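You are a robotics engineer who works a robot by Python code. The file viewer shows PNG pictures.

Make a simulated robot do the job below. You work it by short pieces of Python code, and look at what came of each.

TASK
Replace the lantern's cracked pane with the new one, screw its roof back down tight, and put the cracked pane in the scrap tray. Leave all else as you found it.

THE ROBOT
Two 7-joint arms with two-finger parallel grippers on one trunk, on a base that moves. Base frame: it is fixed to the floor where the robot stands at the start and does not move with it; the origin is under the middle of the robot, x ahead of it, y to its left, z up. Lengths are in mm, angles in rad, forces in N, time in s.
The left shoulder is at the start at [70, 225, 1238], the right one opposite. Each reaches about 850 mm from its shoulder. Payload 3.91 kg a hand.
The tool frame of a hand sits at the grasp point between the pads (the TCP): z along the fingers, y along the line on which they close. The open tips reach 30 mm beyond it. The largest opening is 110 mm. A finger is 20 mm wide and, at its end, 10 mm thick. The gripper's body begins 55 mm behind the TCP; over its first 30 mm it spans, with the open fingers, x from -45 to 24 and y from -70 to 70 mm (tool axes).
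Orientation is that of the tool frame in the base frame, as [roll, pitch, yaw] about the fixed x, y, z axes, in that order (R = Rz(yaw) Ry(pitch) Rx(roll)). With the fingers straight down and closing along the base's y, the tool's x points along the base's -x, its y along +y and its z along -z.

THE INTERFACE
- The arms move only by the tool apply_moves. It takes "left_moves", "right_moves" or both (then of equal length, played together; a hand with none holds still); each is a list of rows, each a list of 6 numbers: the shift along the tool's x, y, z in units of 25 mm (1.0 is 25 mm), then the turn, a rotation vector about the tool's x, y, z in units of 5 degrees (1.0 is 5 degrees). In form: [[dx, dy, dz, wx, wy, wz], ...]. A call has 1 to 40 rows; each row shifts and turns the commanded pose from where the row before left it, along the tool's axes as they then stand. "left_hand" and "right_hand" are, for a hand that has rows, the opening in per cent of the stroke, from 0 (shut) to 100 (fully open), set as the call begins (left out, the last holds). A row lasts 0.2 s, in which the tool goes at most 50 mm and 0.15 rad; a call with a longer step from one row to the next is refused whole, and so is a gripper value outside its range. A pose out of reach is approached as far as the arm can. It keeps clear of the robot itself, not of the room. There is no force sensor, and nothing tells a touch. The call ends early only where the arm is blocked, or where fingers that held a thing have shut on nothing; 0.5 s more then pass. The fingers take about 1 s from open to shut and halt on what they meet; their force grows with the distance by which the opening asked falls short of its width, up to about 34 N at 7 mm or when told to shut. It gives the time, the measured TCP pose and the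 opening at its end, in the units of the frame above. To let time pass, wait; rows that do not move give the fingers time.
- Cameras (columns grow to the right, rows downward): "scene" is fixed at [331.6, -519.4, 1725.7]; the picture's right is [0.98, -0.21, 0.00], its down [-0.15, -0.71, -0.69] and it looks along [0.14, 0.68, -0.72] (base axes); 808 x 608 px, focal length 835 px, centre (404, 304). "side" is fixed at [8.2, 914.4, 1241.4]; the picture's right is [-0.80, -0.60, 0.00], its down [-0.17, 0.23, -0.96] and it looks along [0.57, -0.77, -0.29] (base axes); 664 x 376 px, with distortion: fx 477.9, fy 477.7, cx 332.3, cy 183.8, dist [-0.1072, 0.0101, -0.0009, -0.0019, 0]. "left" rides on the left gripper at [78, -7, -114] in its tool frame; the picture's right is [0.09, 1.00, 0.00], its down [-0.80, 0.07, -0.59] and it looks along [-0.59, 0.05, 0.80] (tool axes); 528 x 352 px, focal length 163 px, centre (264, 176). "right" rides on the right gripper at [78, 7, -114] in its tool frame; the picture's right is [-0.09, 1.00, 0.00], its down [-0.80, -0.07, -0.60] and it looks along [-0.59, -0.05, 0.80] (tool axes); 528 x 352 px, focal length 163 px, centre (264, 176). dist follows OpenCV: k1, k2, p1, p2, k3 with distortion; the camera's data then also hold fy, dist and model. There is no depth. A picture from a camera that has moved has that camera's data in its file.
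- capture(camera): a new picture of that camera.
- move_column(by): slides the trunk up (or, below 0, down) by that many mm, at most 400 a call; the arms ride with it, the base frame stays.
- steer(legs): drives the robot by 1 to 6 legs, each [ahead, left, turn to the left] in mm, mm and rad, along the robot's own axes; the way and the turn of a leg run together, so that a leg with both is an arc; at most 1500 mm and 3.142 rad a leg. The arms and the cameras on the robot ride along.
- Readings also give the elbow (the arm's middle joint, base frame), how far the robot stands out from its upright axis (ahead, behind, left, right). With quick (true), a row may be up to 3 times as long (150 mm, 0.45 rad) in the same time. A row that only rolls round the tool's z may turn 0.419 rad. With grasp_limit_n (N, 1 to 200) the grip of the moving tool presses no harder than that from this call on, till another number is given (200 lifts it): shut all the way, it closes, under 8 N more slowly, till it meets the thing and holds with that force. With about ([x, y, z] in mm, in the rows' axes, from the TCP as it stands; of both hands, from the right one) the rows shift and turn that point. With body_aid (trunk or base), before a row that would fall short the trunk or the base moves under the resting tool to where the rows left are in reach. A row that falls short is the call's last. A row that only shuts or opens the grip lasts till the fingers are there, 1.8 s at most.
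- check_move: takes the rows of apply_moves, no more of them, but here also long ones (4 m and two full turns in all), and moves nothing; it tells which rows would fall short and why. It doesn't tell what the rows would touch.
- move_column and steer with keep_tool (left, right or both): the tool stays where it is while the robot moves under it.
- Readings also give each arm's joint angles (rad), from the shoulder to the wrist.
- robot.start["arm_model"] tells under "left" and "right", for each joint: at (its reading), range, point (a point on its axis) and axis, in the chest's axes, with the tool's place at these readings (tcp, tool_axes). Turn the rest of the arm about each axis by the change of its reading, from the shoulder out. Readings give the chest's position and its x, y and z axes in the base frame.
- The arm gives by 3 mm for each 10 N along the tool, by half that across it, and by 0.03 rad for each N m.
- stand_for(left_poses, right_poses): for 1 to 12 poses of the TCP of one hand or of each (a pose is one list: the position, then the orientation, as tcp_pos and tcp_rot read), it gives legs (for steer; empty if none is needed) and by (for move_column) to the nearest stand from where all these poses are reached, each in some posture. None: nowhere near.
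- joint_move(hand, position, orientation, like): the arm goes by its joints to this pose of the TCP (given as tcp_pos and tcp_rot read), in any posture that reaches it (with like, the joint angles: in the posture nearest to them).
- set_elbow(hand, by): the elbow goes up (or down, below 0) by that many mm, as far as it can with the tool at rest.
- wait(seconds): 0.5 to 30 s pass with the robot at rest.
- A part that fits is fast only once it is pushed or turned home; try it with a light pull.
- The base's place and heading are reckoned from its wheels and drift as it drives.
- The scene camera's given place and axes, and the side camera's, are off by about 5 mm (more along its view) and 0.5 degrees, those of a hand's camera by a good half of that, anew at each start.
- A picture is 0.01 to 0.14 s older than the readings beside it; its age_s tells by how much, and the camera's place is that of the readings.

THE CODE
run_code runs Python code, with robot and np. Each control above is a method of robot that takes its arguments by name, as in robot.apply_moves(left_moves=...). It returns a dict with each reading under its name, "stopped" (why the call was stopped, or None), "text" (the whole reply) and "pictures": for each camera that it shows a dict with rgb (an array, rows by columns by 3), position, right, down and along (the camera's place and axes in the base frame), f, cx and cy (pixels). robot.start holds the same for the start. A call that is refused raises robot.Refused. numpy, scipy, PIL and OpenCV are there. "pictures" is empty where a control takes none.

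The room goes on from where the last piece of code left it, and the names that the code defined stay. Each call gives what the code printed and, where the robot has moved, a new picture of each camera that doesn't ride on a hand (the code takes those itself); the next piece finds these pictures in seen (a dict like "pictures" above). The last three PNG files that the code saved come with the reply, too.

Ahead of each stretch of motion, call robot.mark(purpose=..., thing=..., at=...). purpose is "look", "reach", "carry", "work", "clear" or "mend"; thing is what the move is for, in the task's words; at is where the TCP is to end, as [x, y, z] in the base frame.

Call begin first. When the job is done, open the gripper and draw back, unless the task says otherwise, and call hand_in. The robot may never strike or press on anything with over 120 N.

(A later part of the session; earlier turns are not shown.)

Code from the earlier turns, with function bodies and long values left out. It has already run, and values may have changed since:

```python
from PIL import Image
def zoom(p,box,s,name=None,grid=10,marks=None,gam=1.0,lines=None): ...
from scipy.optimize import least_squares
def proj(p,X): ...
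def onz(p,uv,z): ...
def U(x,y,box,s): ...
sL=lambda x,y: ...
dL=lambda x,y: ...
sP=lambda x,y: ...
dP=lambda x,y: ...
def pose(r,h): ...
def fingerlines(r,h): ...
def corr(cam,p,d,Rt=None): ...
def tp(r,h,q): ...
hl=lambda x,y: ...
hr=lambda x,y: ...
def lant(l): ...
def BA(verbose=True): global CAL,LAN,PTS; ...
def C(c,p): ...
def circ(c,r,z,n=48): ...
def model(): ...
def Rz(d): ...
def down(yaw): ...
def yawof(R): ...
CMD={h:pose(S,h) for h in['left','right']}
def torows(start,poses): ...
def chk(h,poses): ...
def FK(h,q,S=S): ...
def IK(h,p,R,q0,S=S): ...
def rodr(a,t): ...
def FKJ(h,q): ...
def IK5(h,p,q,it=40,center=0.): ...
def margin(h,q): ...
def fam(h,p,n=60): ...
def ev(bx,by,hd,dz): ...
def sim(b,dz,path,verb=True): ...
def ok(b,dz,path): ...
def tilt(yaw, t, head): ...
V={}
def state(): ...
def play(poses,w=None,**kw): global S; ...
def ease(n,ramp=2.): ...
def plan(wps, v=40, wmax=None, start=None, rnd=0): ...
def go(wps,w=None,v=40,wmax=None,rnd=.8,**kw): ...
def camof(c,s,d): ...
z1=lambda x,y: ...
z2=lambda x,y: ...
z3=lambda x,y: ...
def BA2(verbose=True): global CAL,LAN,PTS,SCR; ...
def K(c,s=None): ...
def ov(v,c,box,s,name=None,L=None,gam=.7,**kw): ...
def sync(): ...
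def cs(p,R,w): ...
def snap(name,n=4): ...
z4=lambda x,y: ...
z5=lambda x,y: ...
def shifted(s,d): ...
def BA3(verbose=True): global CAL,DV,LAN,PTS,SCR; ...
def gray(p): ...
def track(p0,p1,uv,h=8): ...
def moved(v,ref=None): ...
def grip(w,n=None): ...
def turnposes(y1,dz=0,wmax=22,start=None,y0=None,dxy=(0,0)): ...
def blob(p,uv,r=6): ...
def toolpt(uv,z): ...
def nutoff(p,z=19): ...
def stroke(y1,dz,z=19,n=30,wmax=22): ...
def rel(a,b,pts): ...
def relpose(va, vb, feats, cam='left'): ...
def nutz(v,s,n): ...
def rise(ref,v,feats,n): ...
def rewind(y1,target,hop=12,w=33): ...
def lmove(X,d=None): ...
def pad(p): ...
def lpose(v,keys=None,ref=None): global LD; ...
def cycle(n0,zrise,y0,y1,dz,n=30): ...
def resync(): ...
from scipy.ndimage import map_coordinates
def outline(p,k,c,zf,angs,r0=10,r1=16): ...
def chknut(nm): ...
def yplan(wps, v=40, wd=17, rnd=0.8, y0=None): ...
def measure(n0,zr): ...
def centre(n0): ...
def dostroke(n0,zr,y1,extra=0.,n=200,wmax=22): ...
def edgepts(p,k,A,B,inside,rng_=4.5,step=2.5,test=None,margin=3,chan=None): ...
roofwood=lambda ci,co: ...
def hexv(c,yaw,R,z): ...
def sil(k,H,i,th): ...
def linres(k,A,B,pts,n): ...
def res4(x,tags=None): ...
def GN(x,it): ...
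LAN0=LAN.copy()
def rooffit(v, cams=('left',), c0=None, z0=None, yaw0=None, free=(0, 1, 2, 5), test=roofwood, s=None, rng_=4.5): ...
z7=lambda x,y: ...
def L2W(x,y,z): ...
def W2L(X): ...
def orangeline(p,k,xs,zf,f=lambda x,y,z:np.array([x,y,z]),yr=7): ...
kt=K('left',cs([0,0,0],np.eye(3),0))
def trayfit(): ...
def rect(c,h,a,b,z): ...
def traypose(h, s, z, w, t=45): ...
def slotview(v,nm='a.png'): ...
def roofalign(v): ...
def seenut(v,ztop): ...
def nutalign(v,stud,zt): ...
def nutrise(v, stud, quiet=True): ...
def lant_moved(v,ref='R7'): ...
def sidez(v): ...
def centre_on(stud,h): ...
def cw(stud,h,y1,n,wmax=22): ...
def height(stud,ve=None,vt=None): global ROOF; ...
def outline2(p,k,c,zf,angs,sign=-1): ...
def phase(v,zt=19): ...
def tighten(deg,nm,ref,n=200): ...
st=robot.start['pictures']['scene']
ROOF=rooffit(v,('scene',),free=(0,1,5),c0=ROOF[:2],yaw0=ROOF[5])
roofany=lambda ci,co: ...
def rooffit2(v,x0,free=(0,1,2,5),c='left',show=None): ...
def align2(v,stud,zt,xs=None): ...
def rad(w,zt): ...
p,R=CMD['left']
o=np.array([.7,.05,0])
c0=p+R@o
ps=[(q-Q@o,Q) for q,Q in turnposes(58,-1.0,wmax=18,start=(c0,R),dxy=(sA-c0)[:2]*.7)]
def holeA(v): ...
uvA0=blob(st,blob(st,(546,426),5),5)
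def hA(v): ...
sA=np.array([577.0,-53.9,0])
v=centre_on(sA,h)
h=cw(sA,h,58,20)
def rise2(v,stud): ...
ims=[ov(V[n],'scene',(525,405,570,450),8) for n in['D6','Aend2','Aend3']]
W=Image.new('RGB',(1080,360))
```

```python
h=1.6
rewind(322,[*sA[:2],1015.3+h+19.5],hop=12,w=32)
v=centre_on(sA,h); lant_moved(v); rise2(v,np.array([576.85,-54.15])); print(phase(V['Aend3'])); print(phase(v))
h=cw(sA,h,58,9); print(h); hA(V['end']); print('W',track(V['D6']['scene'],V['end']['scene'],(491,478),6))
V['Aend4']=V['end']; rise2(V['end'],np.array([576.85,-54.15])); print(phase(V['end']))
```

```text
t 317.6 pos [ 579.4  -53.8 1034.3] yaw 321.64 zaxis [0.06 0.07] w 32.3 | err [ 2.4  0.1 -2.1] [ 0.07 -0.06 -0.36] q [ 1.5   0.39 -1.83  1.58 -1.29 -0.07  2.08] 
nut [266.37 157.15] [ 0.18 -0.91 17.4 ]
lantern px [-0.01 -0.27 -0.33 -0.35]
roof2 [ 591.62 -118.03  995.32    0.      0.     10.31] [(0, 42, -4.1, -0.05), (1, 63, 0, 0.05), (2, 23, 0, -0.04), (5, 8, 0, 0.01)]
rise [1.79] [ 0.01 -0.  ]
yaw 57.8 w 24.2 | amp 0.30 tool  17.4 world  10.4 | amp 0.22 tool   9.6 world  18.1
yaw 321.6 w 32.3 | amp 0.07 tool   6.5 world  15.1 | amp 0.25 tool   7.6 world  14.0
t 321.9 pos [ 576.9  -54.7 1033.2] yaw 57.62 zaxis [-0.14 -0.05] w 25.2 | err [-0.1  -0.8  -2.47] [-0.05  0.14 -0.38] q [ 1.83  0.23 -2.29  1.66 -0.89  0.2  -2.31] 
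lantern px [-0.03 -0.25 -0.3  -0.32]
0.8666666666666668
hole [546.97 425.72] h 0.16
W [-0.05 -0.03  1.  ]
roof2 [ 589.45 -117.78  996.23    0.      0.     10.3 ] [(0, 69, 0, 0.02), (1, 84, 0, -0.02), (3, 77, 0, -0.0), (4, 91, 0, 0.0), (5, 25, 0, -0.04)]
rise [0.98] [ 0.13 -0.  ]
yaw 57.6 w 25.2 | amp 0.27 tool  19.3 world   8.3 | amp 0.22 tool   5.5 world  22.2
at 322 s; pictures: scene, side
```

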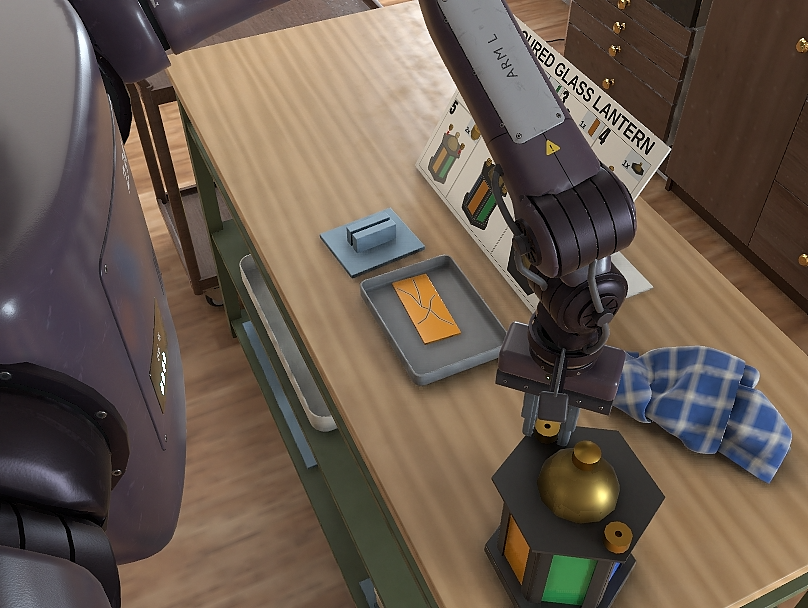

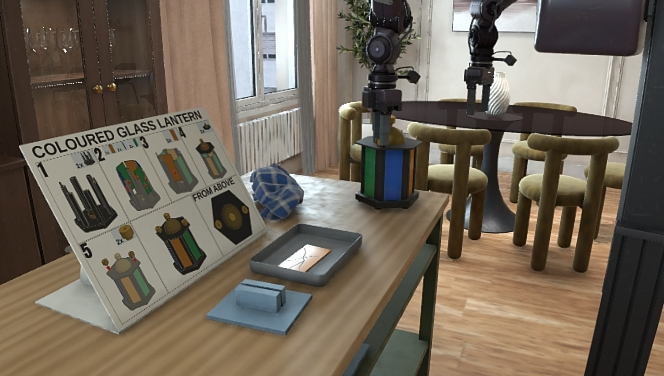

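```python
def outl3(p,c,zf,angs,lo=11.2,hi=14.6):
    a=p['rgb'].astype(float); Y=.5*a[...,0]+.5*a[...,1]; out=[]; con=[]
    for t in angs:
        r=np.arange(lo,hi,.1); uv=proj(kt,np.c_[c[0]+r*np.cos(t),c[1]+r*np.sin(t),np.full(len(r),zf)])
        y=map_coordinates(Y,[uv[:,1],uv[:,0]],order=3); d=-np.gradient(y); w=np.clip(d-.3*d.max(),0,None); out.append((w*r).sum()/max(w.sum(),1e-9)); con.append(y[0]-y[-1])
    return np.array(out),np.median(con)
def phase3(v,zt=18):
    p={'rgb':v['left']['rgb'][:200,:320]}; uv=blob(p,blob(p,(267.5,156.5),7)); c=toolpt(uv,zt); res=[]; y=yawof(pose(v['R'],'left')[1])
    for angs in(np.radians(np.arange(125,236,1.5)),np.radians(np.arange(-62,63,1.5))):
        r,con=outl3(p,c,zt,angs); A=np.c_[np.ones(len(angs)),np.cos(angs),np.sin(angs),np.cos(12*angs),np.sin(12*angs)]; x=np.linalg.lstsq(A,r,rcond=None)[0]
        ph=np.degrees(np.arctan2(x[4],x[3]))/12; res.append('con %3d amp %.2f res %.2f tool %5.1f world %5.1f'%(con,np.hypot(x[3],x[4]),np.std(r-A@x),ph%30,(y-ph)%30))
    return 'yaw %.1f w %.1f | '%(y%360,v['R']['left_width'])+' | '.join(res)
for n in['Bt1','Bt2','Bt3','Bt4','Bt5','D3','D6','Aend2','Aend3','tmp','Aend4']: print(n,phase3(V[n]))
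rewind(322,[*sA[:2],1015.3+h+20],hop=12,w=32)
v=centre_on(sA,h); lant_moved(v); rise2(v,np.array([576.85,-54.15])); print(phase3(v))
h=cw(sA,h,130,9); print(h); print('W',track(V['D6']['scene'],V['end']['scene'],(491,478),6))
v=snap('Aend5',8); rise2(v,np.array([576.85,-54.15])); print(phase3(v))
ov(v,'left',(200,90,330,220),6,'a.png')
```

```text
Bt1 yaw 114.9 w 24.9 | con 102 amp 0.16 res 0.13 tool  26.8 world  28.1 | con  28 amp 0.14 res 0.14 tool  26.6 world  28.3
Bt2 yaw 104.7 w 24.4 | con 121 amp 0.12 res 0.09 tool  18.1 world  26.6 | con  40 amp 0.18 res 0.10 tool  14.7 world  30.0
Bt3 yaw 95.3 w 24.3 | con 135 amp 0.15 res 0.11 tool  12.1 world  23.2 | con  44 amp 0.17 res 0.10 tool  12.6 world  22.7
Bt4 yaw 81.6 w 24.3 | con 129 amp 0.17 res 0.09 tool   9.9 world  11.7 | con  41 amp 0.22 res 0.12 tool   9.5 world  12.1
Bt5 yaw 69.5 w 24.6 | con 112 amp 0.13 res 0.13 tool   1.5 world   8.0 | con  32 amp 0.13 res 0.12 tool   2.4 world   7.2
D3 yaw 329.9 w 25.1 | con  42 amp 0.14 res 0.13 tool  29.7 world   0.2 | con  22 amp 0.18 res 0.21 tool   4.4 world  25.5
D6 yaw 58.0 w 25.1 | con   0 amp 0.24 res 0.51 tool  15.9 world  12.1 | con  69 amp 0.20 res 0.09 tool   1.4 world  26.6
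Aend2 yaw 57.7 w 24.4 | con   3 amp 0.18 res 0.55 tool  21.0 world   6.7 | con  70 amp 0.14 res 0.12 tool  26.8 world   1.0
Aend3 yaw 57.8 w 24.2 | con   7 amp 0.19 res 0.47 tool  22.0 world   5.7 | con  66 amp 0.17 res 0.08 tool  11.9 world  15.9
tmp yaw 321.6 w 32.3 | con  67 amp 0.07 res 0.12 tool   6.5 world  15.1 | con  41 amp 0.19 res 0.11 tool   8.2 world  13.4
Aend4 yaw 57.6 w 25.2 | con   8 amp 0.30 res 0.44 tool  21.9 world   5.7 | con  76 amp 0.19 res 0.10 tool   1.7 world  26.0
t 325.9 pos [ 578.7  -51.6 1034. ] yaw 321.92 zaxis [-0.05  0.3 ] w 32.1 | err [ 1.7   2.3  -2.17] [ 0.3   0.05 -0.08] q [ 1.51  0.38 -1.84  1.57 -1.28 -0.06  2.08] 
nut [265.05 157.93] [-1.05 -2.06 17.83]
t 326.4 pos [ 578.1  -53.9 1032.1] yaw 321.52 zaxis [-0.08  0.18] w 32.1 | err [ 1.41  1.59 -4.07] [ 0.18  0.08 -0.48] q [ 1.5   0.38 -1.84  1.57 -1.28 -0.07  2.08] 
lantern px [-0.01 -0.25 -0.39 -0.38]
roof2 [ 590.29 -116.71  997.44    0.      0.     10.5 ] [(0, 42, -4.1, -0.06), (1, 64, 0, 0.05), (2, 23, 0, -0.04), (5, 7, 0, 0.04)]
rise [1.1] [ 0.02 -0.  ]
yaw 321.9 w 32.1 | con  64 amp 0.24 res 0.14 tool  27.2 world  24.7 | con  43 amp 0.23 res 0.21 tool  22.4 world  29.5
t 330.0 pos [ 576.2  -52.7 1031.8] yaw 129.64 zaxis [0.03 0.02] w 25.1 | err [-0.78  1.32 -3.83] [ 0.02 -0.03 -0.36] q [ 1.82  0.23 -2.29  1.66 -0.9   0.19 -1.06] 
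lantern px [-0.06 -0.34 -0.41 -0.32]
0.3333333333333335
W [-0.08 -0.06  1.  ]
roof2 [ 589.19 -116.57  996.39    0.      0.     10.41] [(0, 25, 0, 1.77), (1, 43, 0, -0.11), (2, 89, 0, 0.03), (4, 83, 0, 0.01), (5, 69, 0, -0.05)]
rise [0.32] [-0.07  0.  ]
yaw 129.6 w 25.1 | con  26 amp 0.13 res 0.15 tool  27.6 world  12.0 | con  68 amp 0.11 res 0.09 tool  27.4 world  12.2
at 330 s; pictures: scene, side, a.png
```

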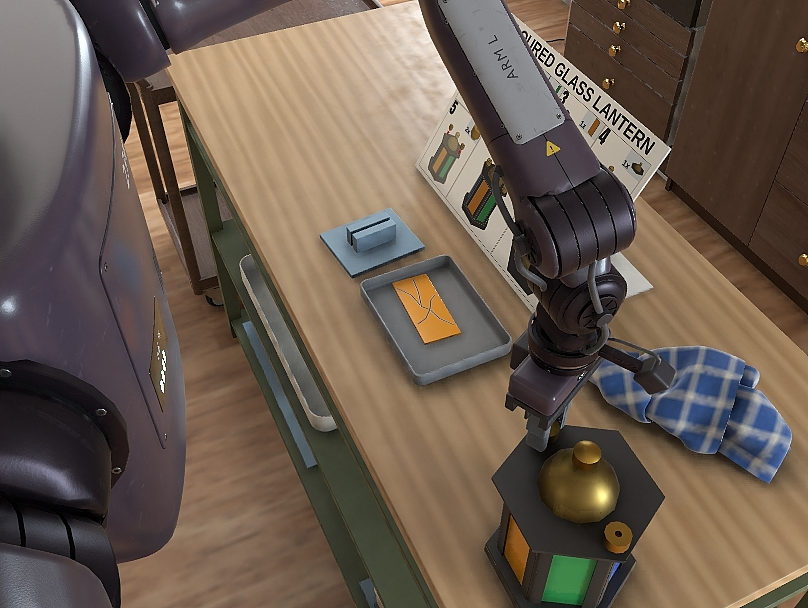

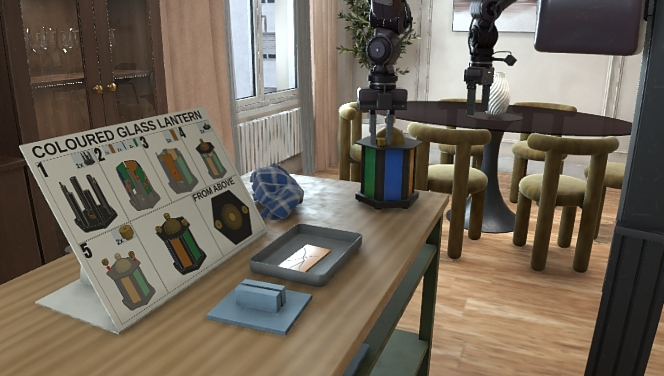

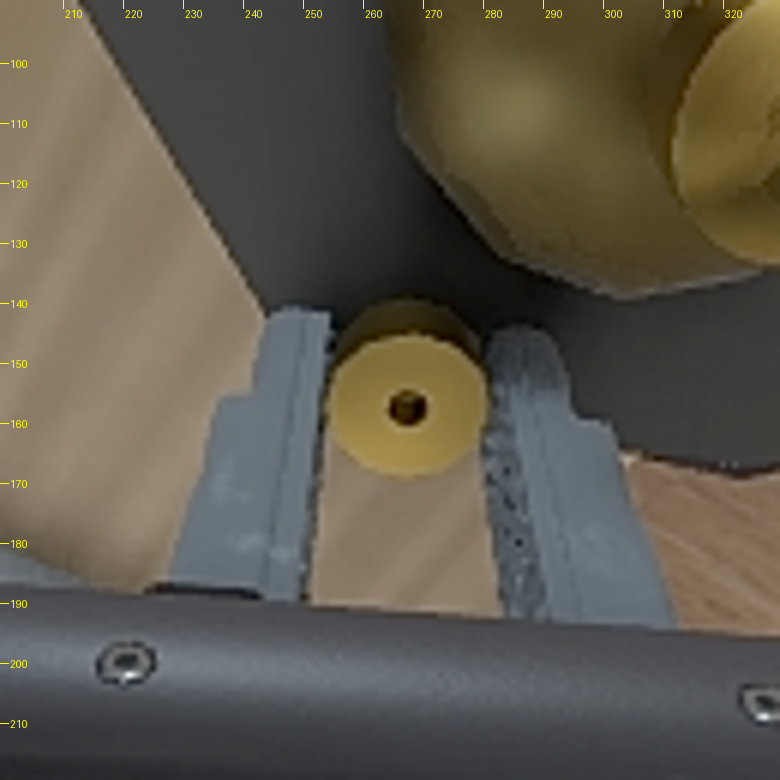

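```python
play(turnposes(58,-.1,wmax=22)); h=.13
v=snap('Aend5b',8); lant_moved(v); rise2(v,np.array([576.85,-54.15])); print(phase3(v)); hA(v)
for n in['A3','A4','A5','A6']: print(n,phase3(V[n]))
ims=[zoom(p_,(528,408,566,446),14,gam=.7) for p_ in[st,V['Aend5b']['scene']]]
W=Image.new('RGB',(1064,532)); [W.paste(im,(532*i,0)) for i,im in enumerate(ims)]; W.save('b.png')
```

```text
t 331.4 pos [ 577.1  -53.3 1032.2] yaw 57.67 zaxis [0.25 0.11] w 25.1 | err [ 0.12  0.72 -3.33] [ 0.11 -0.25 -0.33] q [ 1.82  0.23 -2.28  1.65 -0.9   0.18 -2.32] 
lantern px [-0.03 -0.33 -0.41 -0.34]
roof2 [ 589.51 -117.06  996.86    0.      0.     10.3 ] [(0, 71, 0, 0.01), (1, 82, 0, -0.01), (3, 79, 0, 0.01), (4, 91, 0, 0.0), (5, 26, 0, -0.03)]
rise [0.06] [-0.04  0.  ]
yaw 57.7 w 25.1 | con   8 amp 0.03 res 0.50 tool  13.2 world  14.5 | con  72 amp 0.12 res 0.08 tool  26.1 world   1.5
hole [547.07 425.03] h 1.22
A3 yaw 335.2 w 24.9 | con  40 amp 0.29 res 0.10 tool  24.5 world  10.7 | con  33 amp 0.13 res 0.14 tool  20.6 world  14.6
A4 yaw 335.3 w 24.7 | con  39 amp 0.22 res 0.14 tool  25.9 world   9.4 | con  21 amp 0.03 res 0.30 tool  12.5 world  22.8
A5 yaw 230.3 w 24.9 | con  48 amp 0.16 res 0.11 tool  29.5 world  20.8 | con  15 amp 0.25 res 0.23 tool  27.7 world  22.6
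A6 yaw 339.9 w 24.9 | con  31 amp 0.12 res 0.12 tool  29.2 world  10.7 | con  19 amp 0.24 res 1.47 tool   4.9 world   5.0
at 331 s; pictures: scene, side, b.png
```

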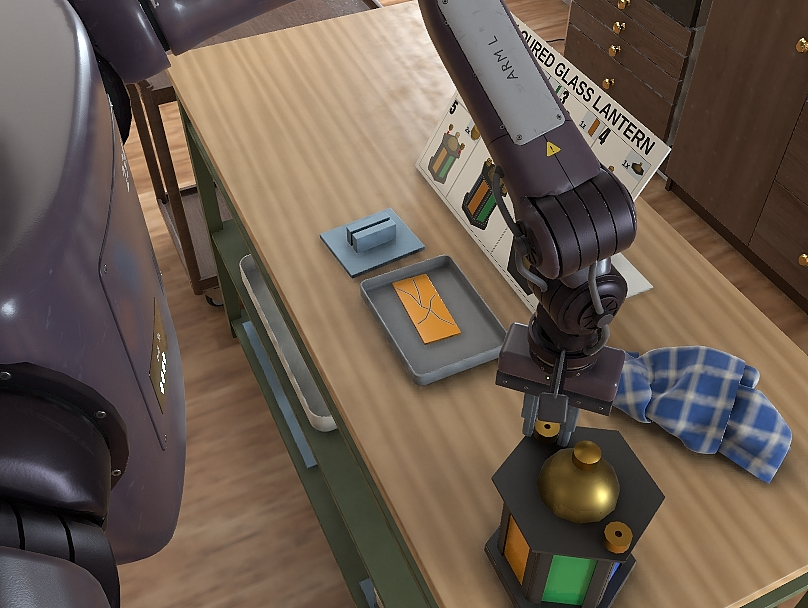

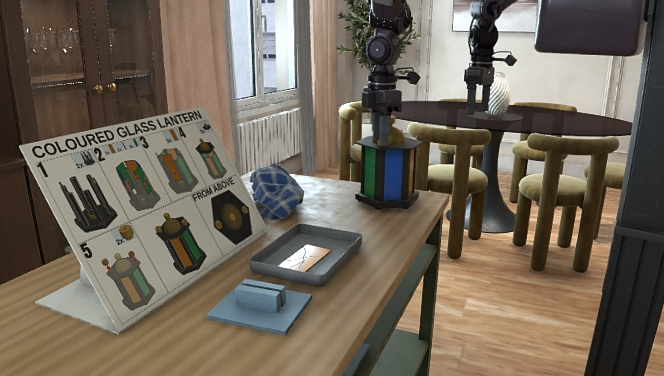

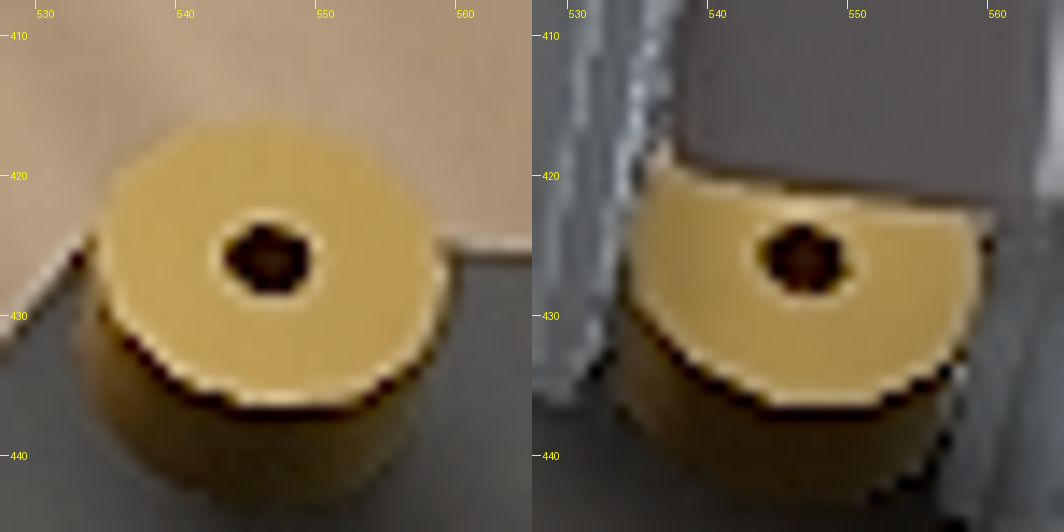

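```python
rewind(295,[576.6,-54.2,1015.3+20.5],hop=14,w=32)
v=snap('tmp',6); o=seenut(v,1015.4); assert np.abs(o[:2]).max()<3.2
lant_moved(v); rise2(v,np.array([576.85,-54.15])); print(phase3(v))
h=cw(sA,h,130,9); print(h); print('W',track(V['D6']['scene'],V['end']['scene'],(491,478),6))
v=snap('At1',8); rise2(v,np.array([576.85,-54.15])); print(phase3(v))
ov(v,'left',(200,90,330,220),6,'a.png')
```

```text
t 335.1 pos [ 577.7  -54.7 1032.5] yaw 295.05 zaxis [ 0.02 -0.12] w 32.6 | err [ 1.1 -0.5 -3.3] [-0.12 -0.02  0.05] q [ 1.51  0.38 -1.85  1.58 -1.26 -0.06  1.62] 
nut [266.99 157.24] [ 0.31 -0.34 17.1 ]
lantern px [-0.05 -0.33 -0.39 -0.35]
roof2 [ 590.23 -117.77  996.58    0.      0.     10.62] [(0, 51, -4.1, 0.01), (1, 40, 0, 0.0), (4, 5, 0, -0.03), (5, 51, -4.1, -0.02)]
rise [-0.02] [ 0.15 -0.  ]
yaw 295.0 w 32.6 | con  88 amp 0.16 res 0.11 tool  23.8 world   1.2 | con  55 amp 0.09 res 0.09 tool  20.7 world   4.3
t 338.5 pos [ 577.   -53.6 1031.7] yaw 129.52 zaxis [ 0.1  -0.07] w 25.5 | err [ 0.    0.3  -3.97] [-0.07 -0.1  -0.48] q [ 1.8   0.24 -2.26  1.65 -0.92  0.17 -1.07] 
lantern px [-0.05 -0.3  -0.53 -0.4 ]
0.0
W [-0.11 -0.12  0.99]
roof2 [ 588.93 -116.29  996.35    0.      0.     10.37] [(0, 24, 0, 1.36), (1, 43, 0, -0.08), (2, 87, 0, -0.0), (4, 85, 0, 0.03), (5, 67, 0, -0.09)]
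rise [-0.1] [-0.07  0.  ]
yaw 129.5 w 25.5 | con  24 amp 0.15 res 0.16 tool  23.8 world  15.8 | con  71 amp 0.16 res 0.11 tool  24.9 world  14.6
at 339 s; pictures: scene, side, a.png
```

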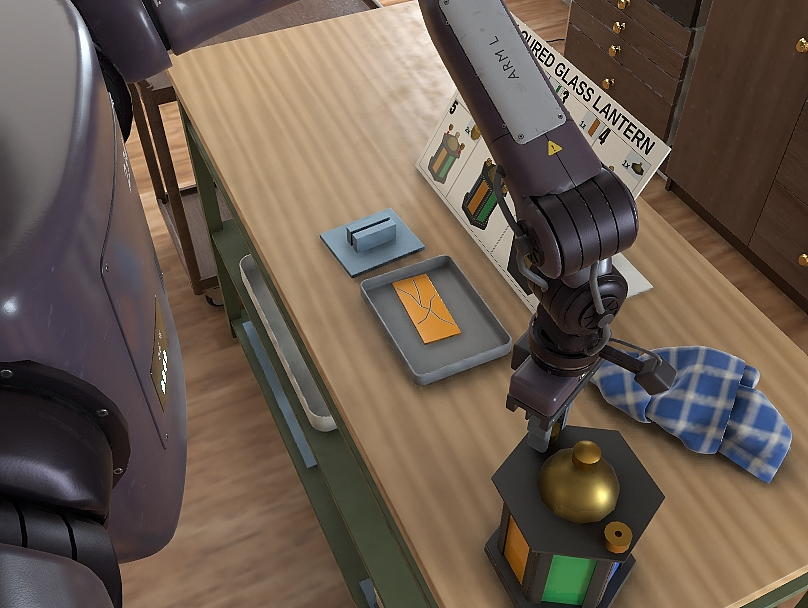

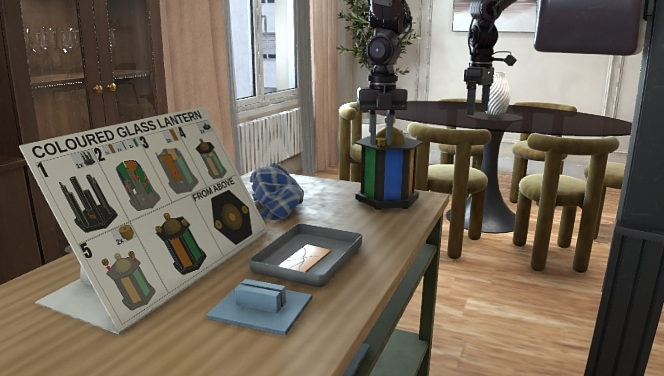

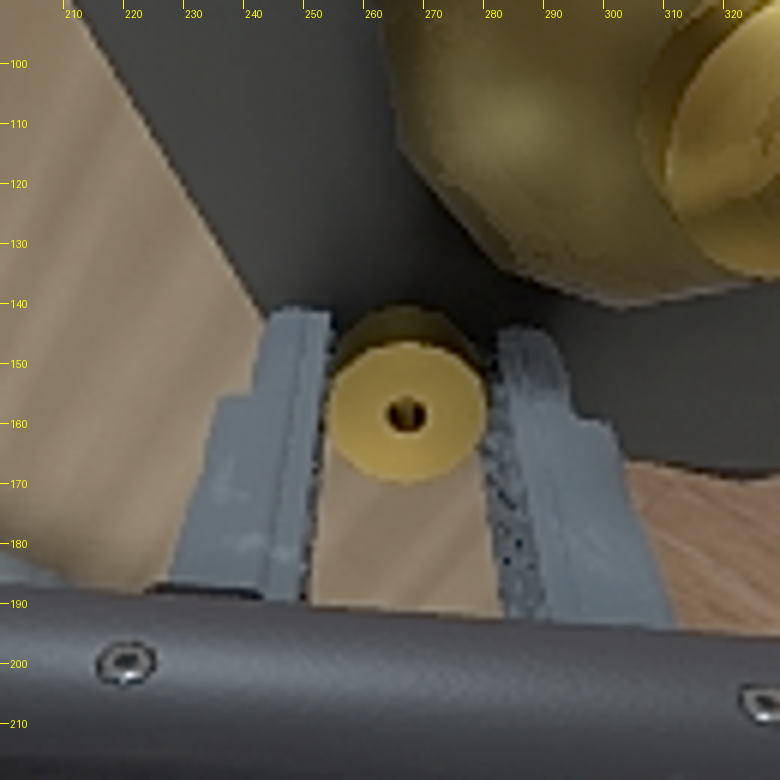

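```python
v=tighten(14,'At2','At1'); print(phase3(v))
```

```text
t 339.5 pos [ 576.6  -52.8 1031.6] yaw 116.12 zaxis [-0.05  0.17] w 24.1 | err [-0.4   1.1  -4.07] [0.17 0.05 0.12] q [ 1.79  0.26 -2.24  1.65 -0.94  0.16 -1.32] 
lantern px [-0.06 -0.28 -0.5  -0.37]
W [-0.03  0.03  1.  ]
yaw 116.1 w 24.1 | amp 0.02 tool   0.9 world  25.2 | amp 0.25 tool  15.2 world  10.9
yaw 116.1 w 24.1 | con  32 amp 0.07 res 0.26 tool   9.8 world  16.3 | con  73 amp 0.20 res 0.09 tool  15.7 world  10.4
at 340 s; pictures: scene, side
```

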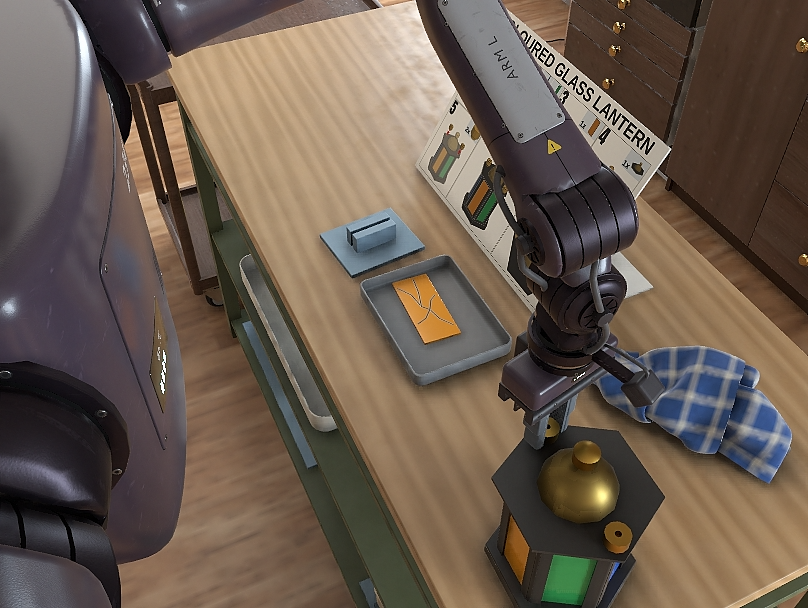

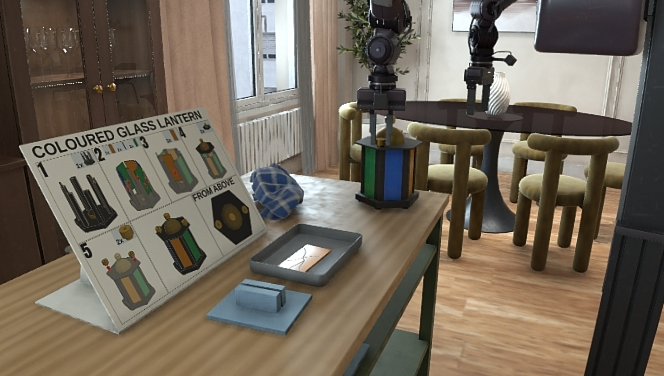

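```python
v=tighten(22,'At3','At1'); print(phase3(v))
```

```text
t 340.9 pos [ 576.3  -53.8 1031.9] yaw 94.63 zaxis [-0.05  0.17] w 24.2 | err [-0.7   0.1  -3.77] [0.17 0.05 0.63] q [ 1.8   0.24 -2.26  1.65 -0.93  0.17 -1.69] 
lantern px [-0.07 -0.29 -0.44 -0.36]
W [-0.02  0.02  1.  ]
yaw 94.6 w 24.2 | amp 0.06 tool  30.0 world   4.7 | amp 0.05 tool  21.0 world  13.6
yaw 94.6 w 24.2 | con  49 amp 0.07 res 0.09 tool   5.0 world  29.6 | con 100 amp 0.17 res 0.08 tool   9.1 world  25.5
at 341 s; pictures: scene, side
```

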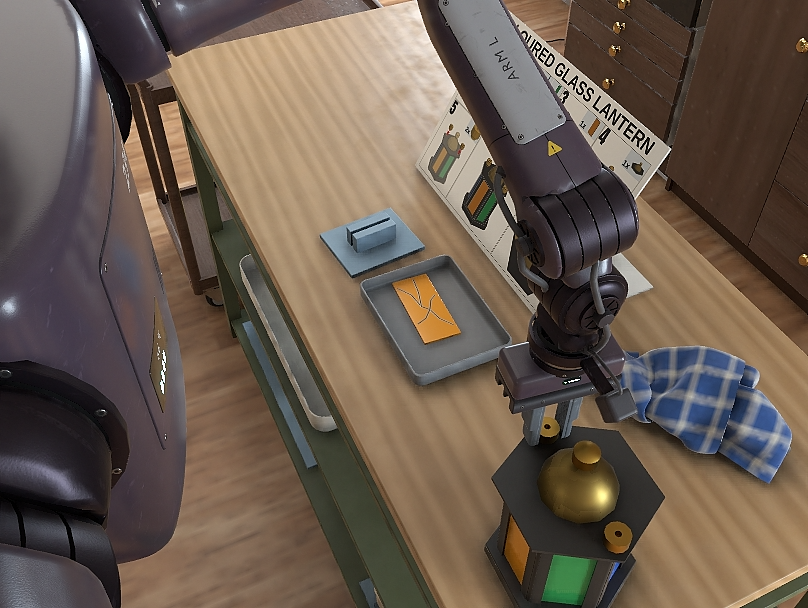

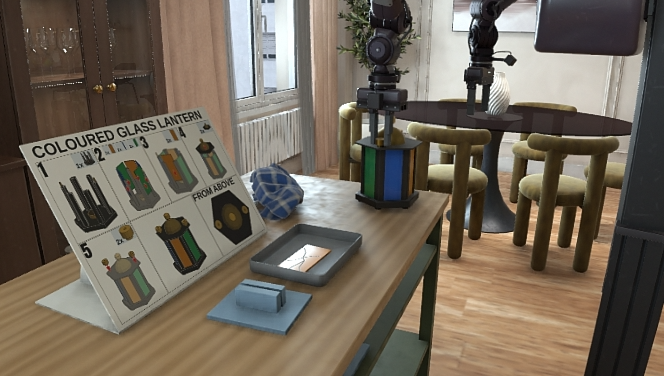

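```python
v=tighten(13,'At4','At1'); print(phase3(v))
def sphase(p,uv0,z=1015.3,angs=np.radians(np.arange(175,305,1.5))):
    k=K('scene'); uv=blob(p,blob(p,uv0,5),5); c=onz(k,uv,z); a=p['rgb'].astype(float); Y=.5*a[...,0]+.5*a[...,1]; out=[]
    for t in angs:
        r=np.arange(10.5,15,.1); q=proj(k,np.c_[c[0]+r*np.cos(t),c[1]+r*np.sin(t),np.full(len(r),z)])
        y=map_coordinates(Y[400:570,520:650],[q[:,1]-400,q[:,0]-520],order=3); d=-np.gradient(y); w=np.clip(d-.3*d.max(),0,None); out.append((w*r).sum()/max(w.sum(),1e-9))
    r=np.array(out); A=np.c_[np.ones(len(angs)),np.cos(angs),np.sin(angs),np.cos(12*angs),np.sin(12*angs)]; x=np.linalg.lstsq(A,r,rcond=None)[0]
    return 'amp %.2f res %.2f world %.1f'%(np.hypot(x[3],x[4]),np.std(r-A@x),(np.degrees(np.arctan2(x[4],x[3]))/12)%30)
print('A start',sphase(st,(546,426)),'| stand',sphase(V['stand']['scene'],(546,426)),'| At3',sphase(V['At3']['scene'],(547,426)),'| now',sphase(v['scene'],(547,426)))
print('B start',sphase(st,(616,534)),'| now',sphase(v['scene'],(618,533)))
```

```text
t 342.0 pos [ 576.3  -53.9 1032.1] yaw 80.76 zaxis [ 0.08 -0.07] w 24.8 | err [-0.7   0.   -3.57] [-0.07 -0.08 -0.24] q [ 1.79  0.26 -2.24  1.65 -0.94  0.16 -1.94] 
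lantern px [-0.07 -0.3  -0.42 -0.32]
W [-0.    0.02  1.  ]
yaw 80.8 w 24.8 | amp 0.33 tool  25.7 world  25.1 | amp 0.20 tool   6.8 world  13.9
yaw 80.8 w 24.8 | con  55 amp 0.24 res 0.12 tool  25.6 world  25.2 | con 104 amp 0.20 res 0.09 tool  26.5 world  24.3
A start amp 0.12 res 0.14 world 8.7 | stand amp 0.12 res 0.15 world 8.7 | At3 amp 0.32 res 0.45 world 20.3 | now amp 0.15 res 0.28 world 23.1
B start amp 0.19 res 0.33 world 14.7 | now amp 0.15 res 0.75 world 16.4
at 342 s; pictures: scene, side
```

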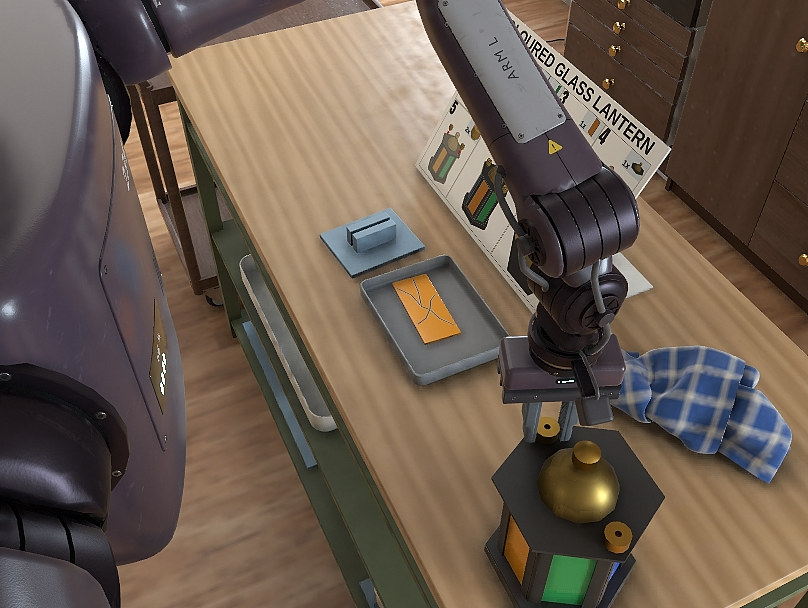

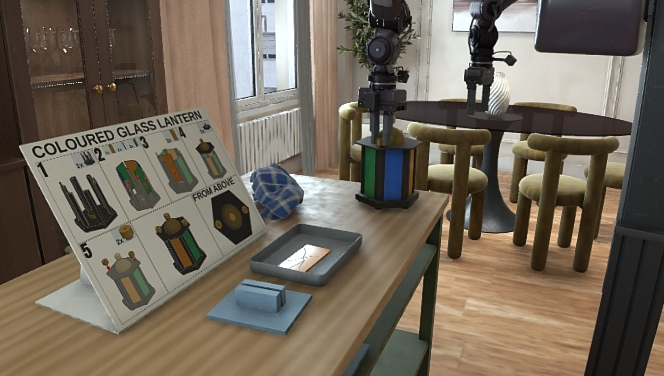

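```python
p,R=CMD['left']; y=yawof(R)%360; end=np.array([480,120,1150.])
ps=yplan([(p+[0,0,30],y,22),(p+[-8,14,70],y),(end,y)],wd=8)
r=chk('left',ps); assert 'every' in r['text']; print(len(ps),[q.round() for q,_ in ps])
robot.mark(purpose='clear',thing='second thumb nut',at=list(end))
grip(44)
play(ps)
v=snap('F1',8); lant_moved(v)
a=zoom(st,(470,400,680,608),2.6,gam=.7); b=ov(v,'scene',(470,400,680,608),2.6)
W=Image.new('RGB',(a.width*2,a.height)); W.paste(a,(0,0)); W.paste(b,(a.width,0)); W.save('a.png')
a=zoom(robot.start['pictures']['side'],(345,105,430,220),6,gam=.7); b=ov(v,'side',(345,105,430,220),6)
W=Image.new('RGB',(a.width*2,a.height)); W.paste(a,(0,0)); W.paste(b,(a.width,0)); W.save('b.png')
ov(v,'left',(0,0,528,352),2,'c.png',grid=50)
```

```text
every row is in reach
9 [array([ 577.,  -54., 1043.]), array([ 576.,  -52., 1066.]), array([ 570.,  -41., 1093.]), array([ 556.,  -17., 1112.]), array([ 539.,   14., 1121.]), array([ 521.,   46., 1130.]), array([ 504.,   78., 1138.]), array([ 486.,  109., 1147.]), array([ 480.,  120., 1150.])]
t 342.9 pos [ 576.9  -53.3 1032.7] yaw 80.76 zaxis [-0.03  0.01] w 43.8 | err [-0.1   0.6  -2.97] [ 0.01  0.03 -0.24] q [ 1.79  0.26 -2.24  1.64 -0.95  0.17 -1.94] 
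t 345.8 pos [ 481.6  121.3 1145.3] yaw 80.76 zaxis [-0.04 -0.05] w 43.8 | err [ 1.6  1.3 -4.7] [-0.05  0.04 -0.24] q [ 2.21  1.01 -2.3   2.24 -1.24  0.15 -2.17] 
lantern px [-0.03 -0.24 -0.43 -0.31]
at 346 s; pictures: scene, side, a.png, b.png, c.png
```

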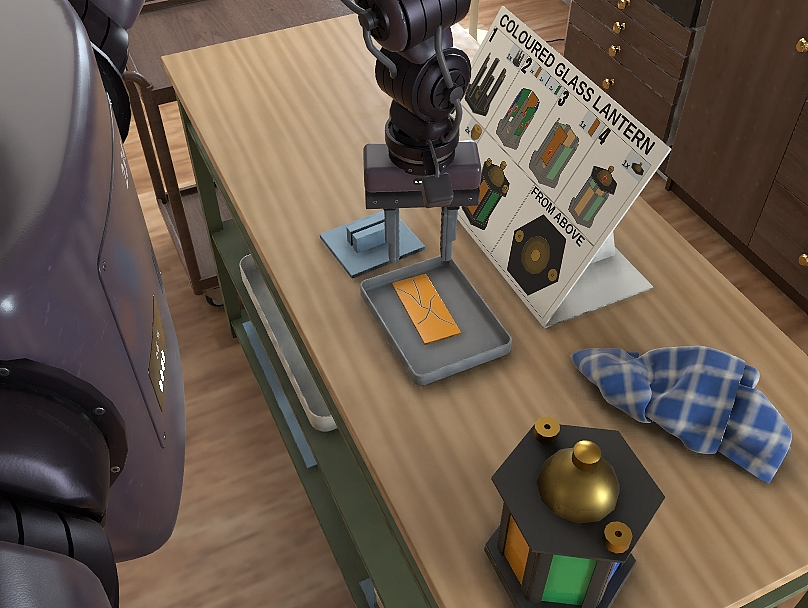

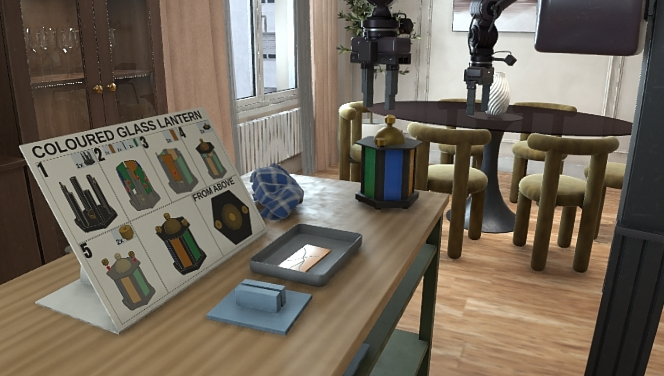

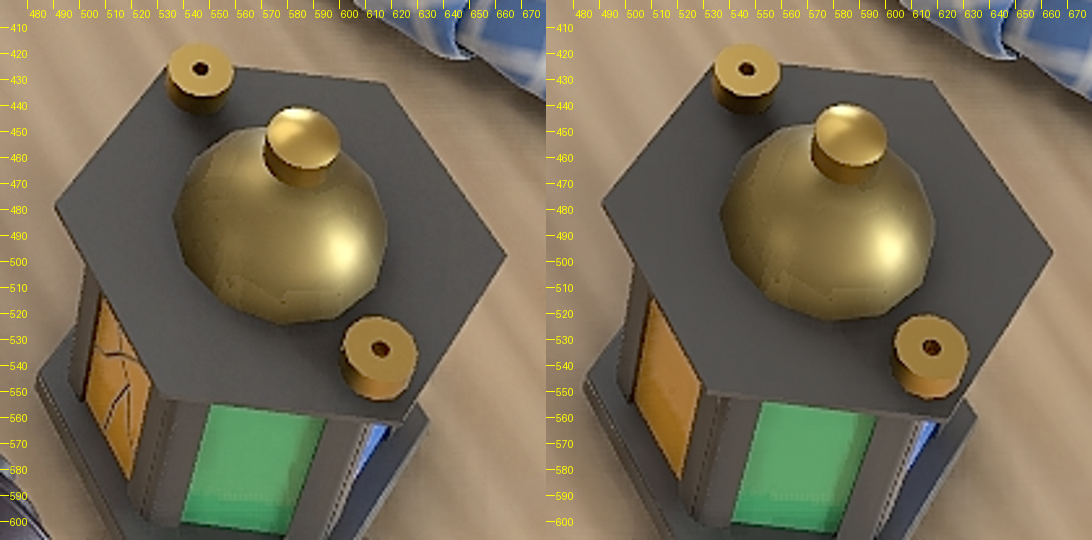

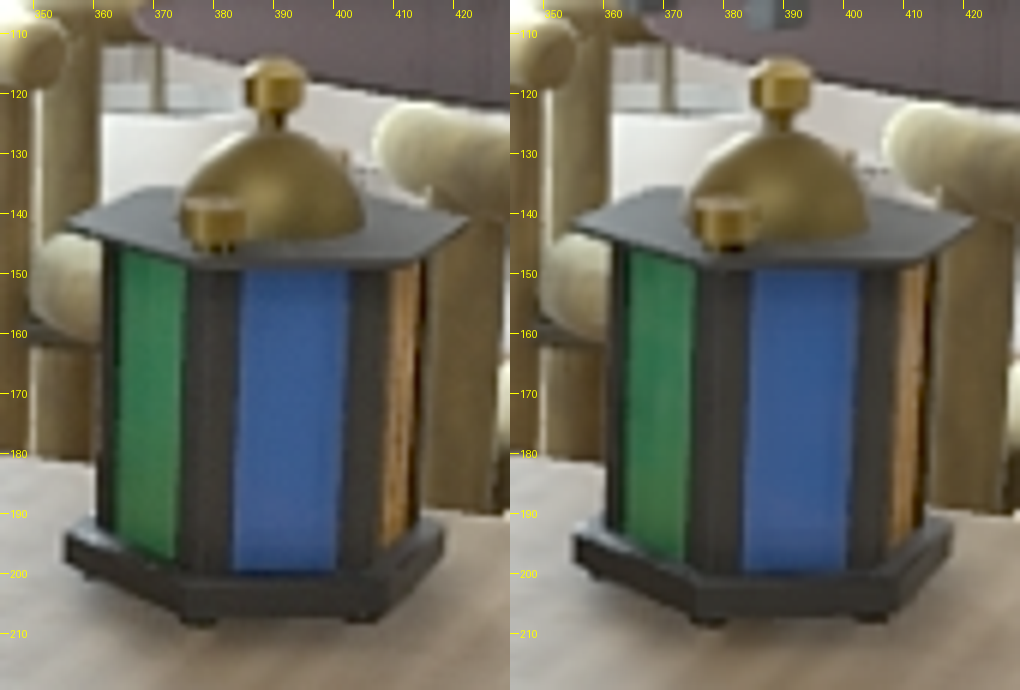

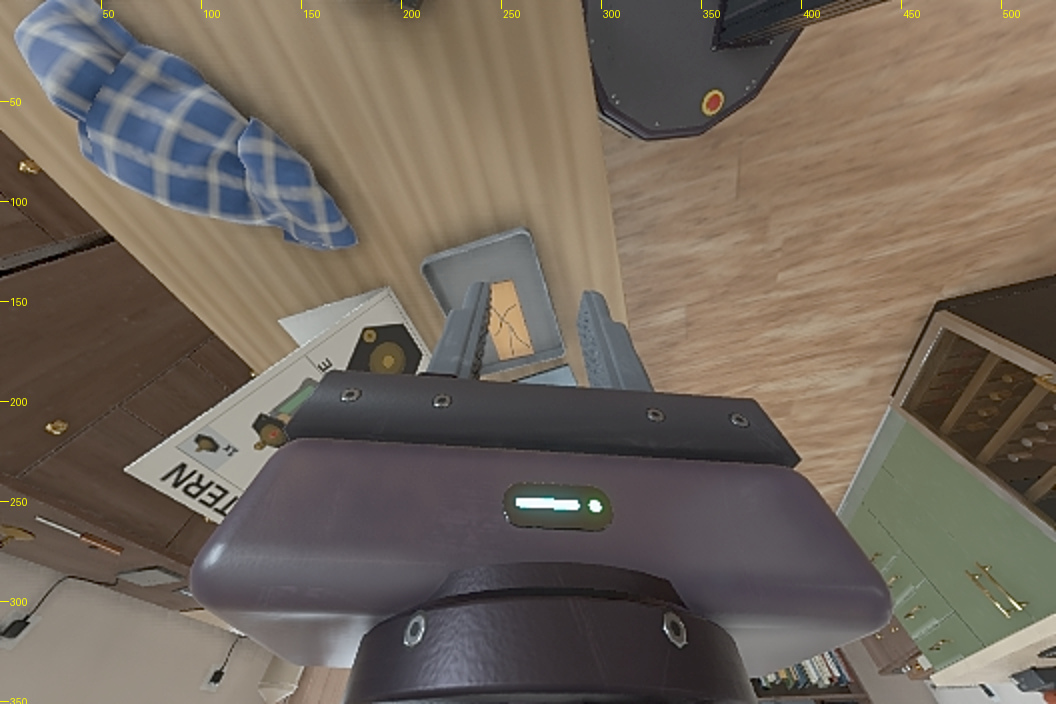

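```python
for nm,uv in(('tray',(420,380)),('tray2',(508,345)),('holder',(352,274)),('card',(660,150)),('card foot',(546,322)),('cloth',(760,440)),('nut A',(546,426)),('nut B',(616,534)),('knob',(585,454))):
    print(nm,track(st,v['scene'],uv,8))
for nm,uv in(('nut A',(380,141)),('knob',(390,119)),('roof corner',(416,142))):
    print('side',nm,track(robot.start['pictures']['side'],v['side'],uv,6))
W=Image.new('RGB',(1616,608)); W.paste(Image.fromarray(st['rgb']),(0,0)); W.paste(Image.fromarray(v['scene']['rgb']),(808,0)); W.save('a.png')
```

```text
tray [-0.19 -0.07  0.99]
tray2 [-0.02 -0.05  0.99]
holder [0.22 0.33 0.97]
card [ 0.02 -0.02  1.  ]
card foot [-0.01 -0.03  0.99]
cloth [-0.08  0.02  1.  ]
nut A [0.14 0.12 0.97]
nut B [ 1.99 -0.53  0.98]
knob [ 0.61 -1.36  0.96]
side nut A [-0.18 -0.03  0.96]
side knob [-0.54  0.12  0.98]
side roof corner [-0.18  0.    0.98]
at 346 s; pictures: a.png
```

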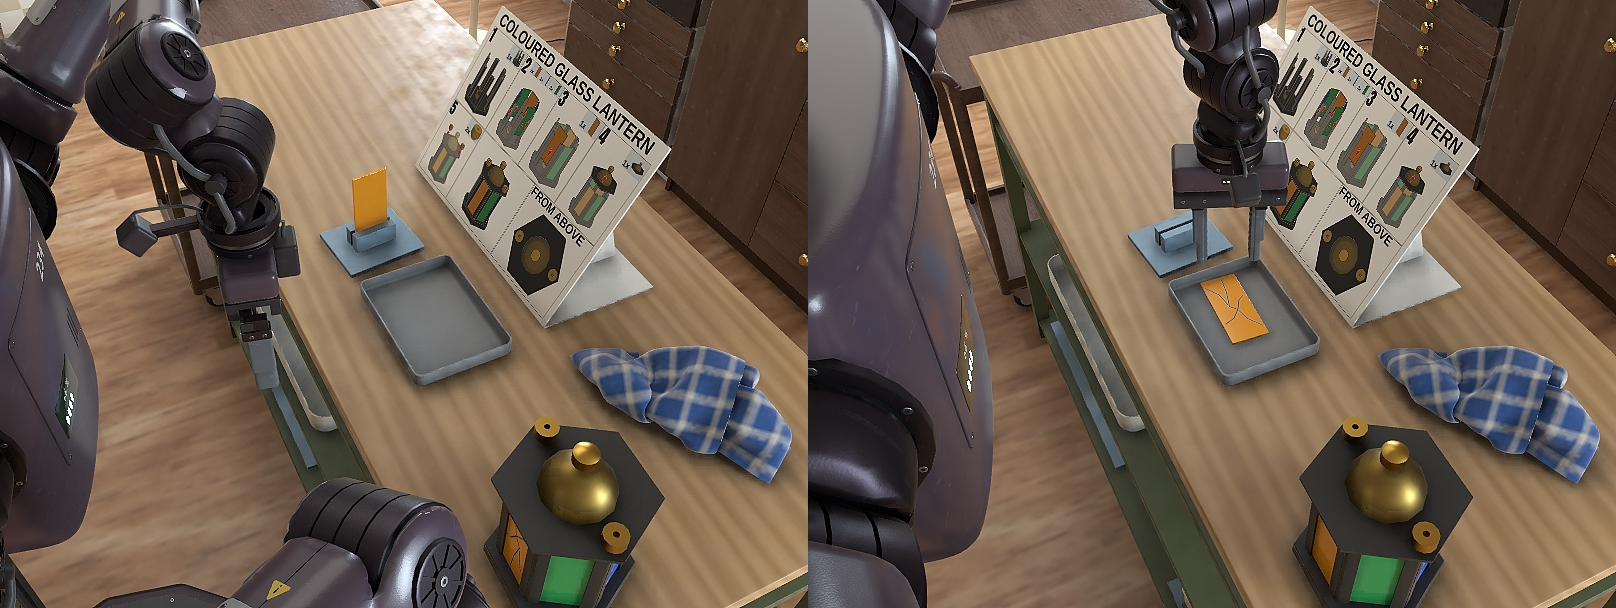

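Request:
hand_in()

```text
Handed in.
```

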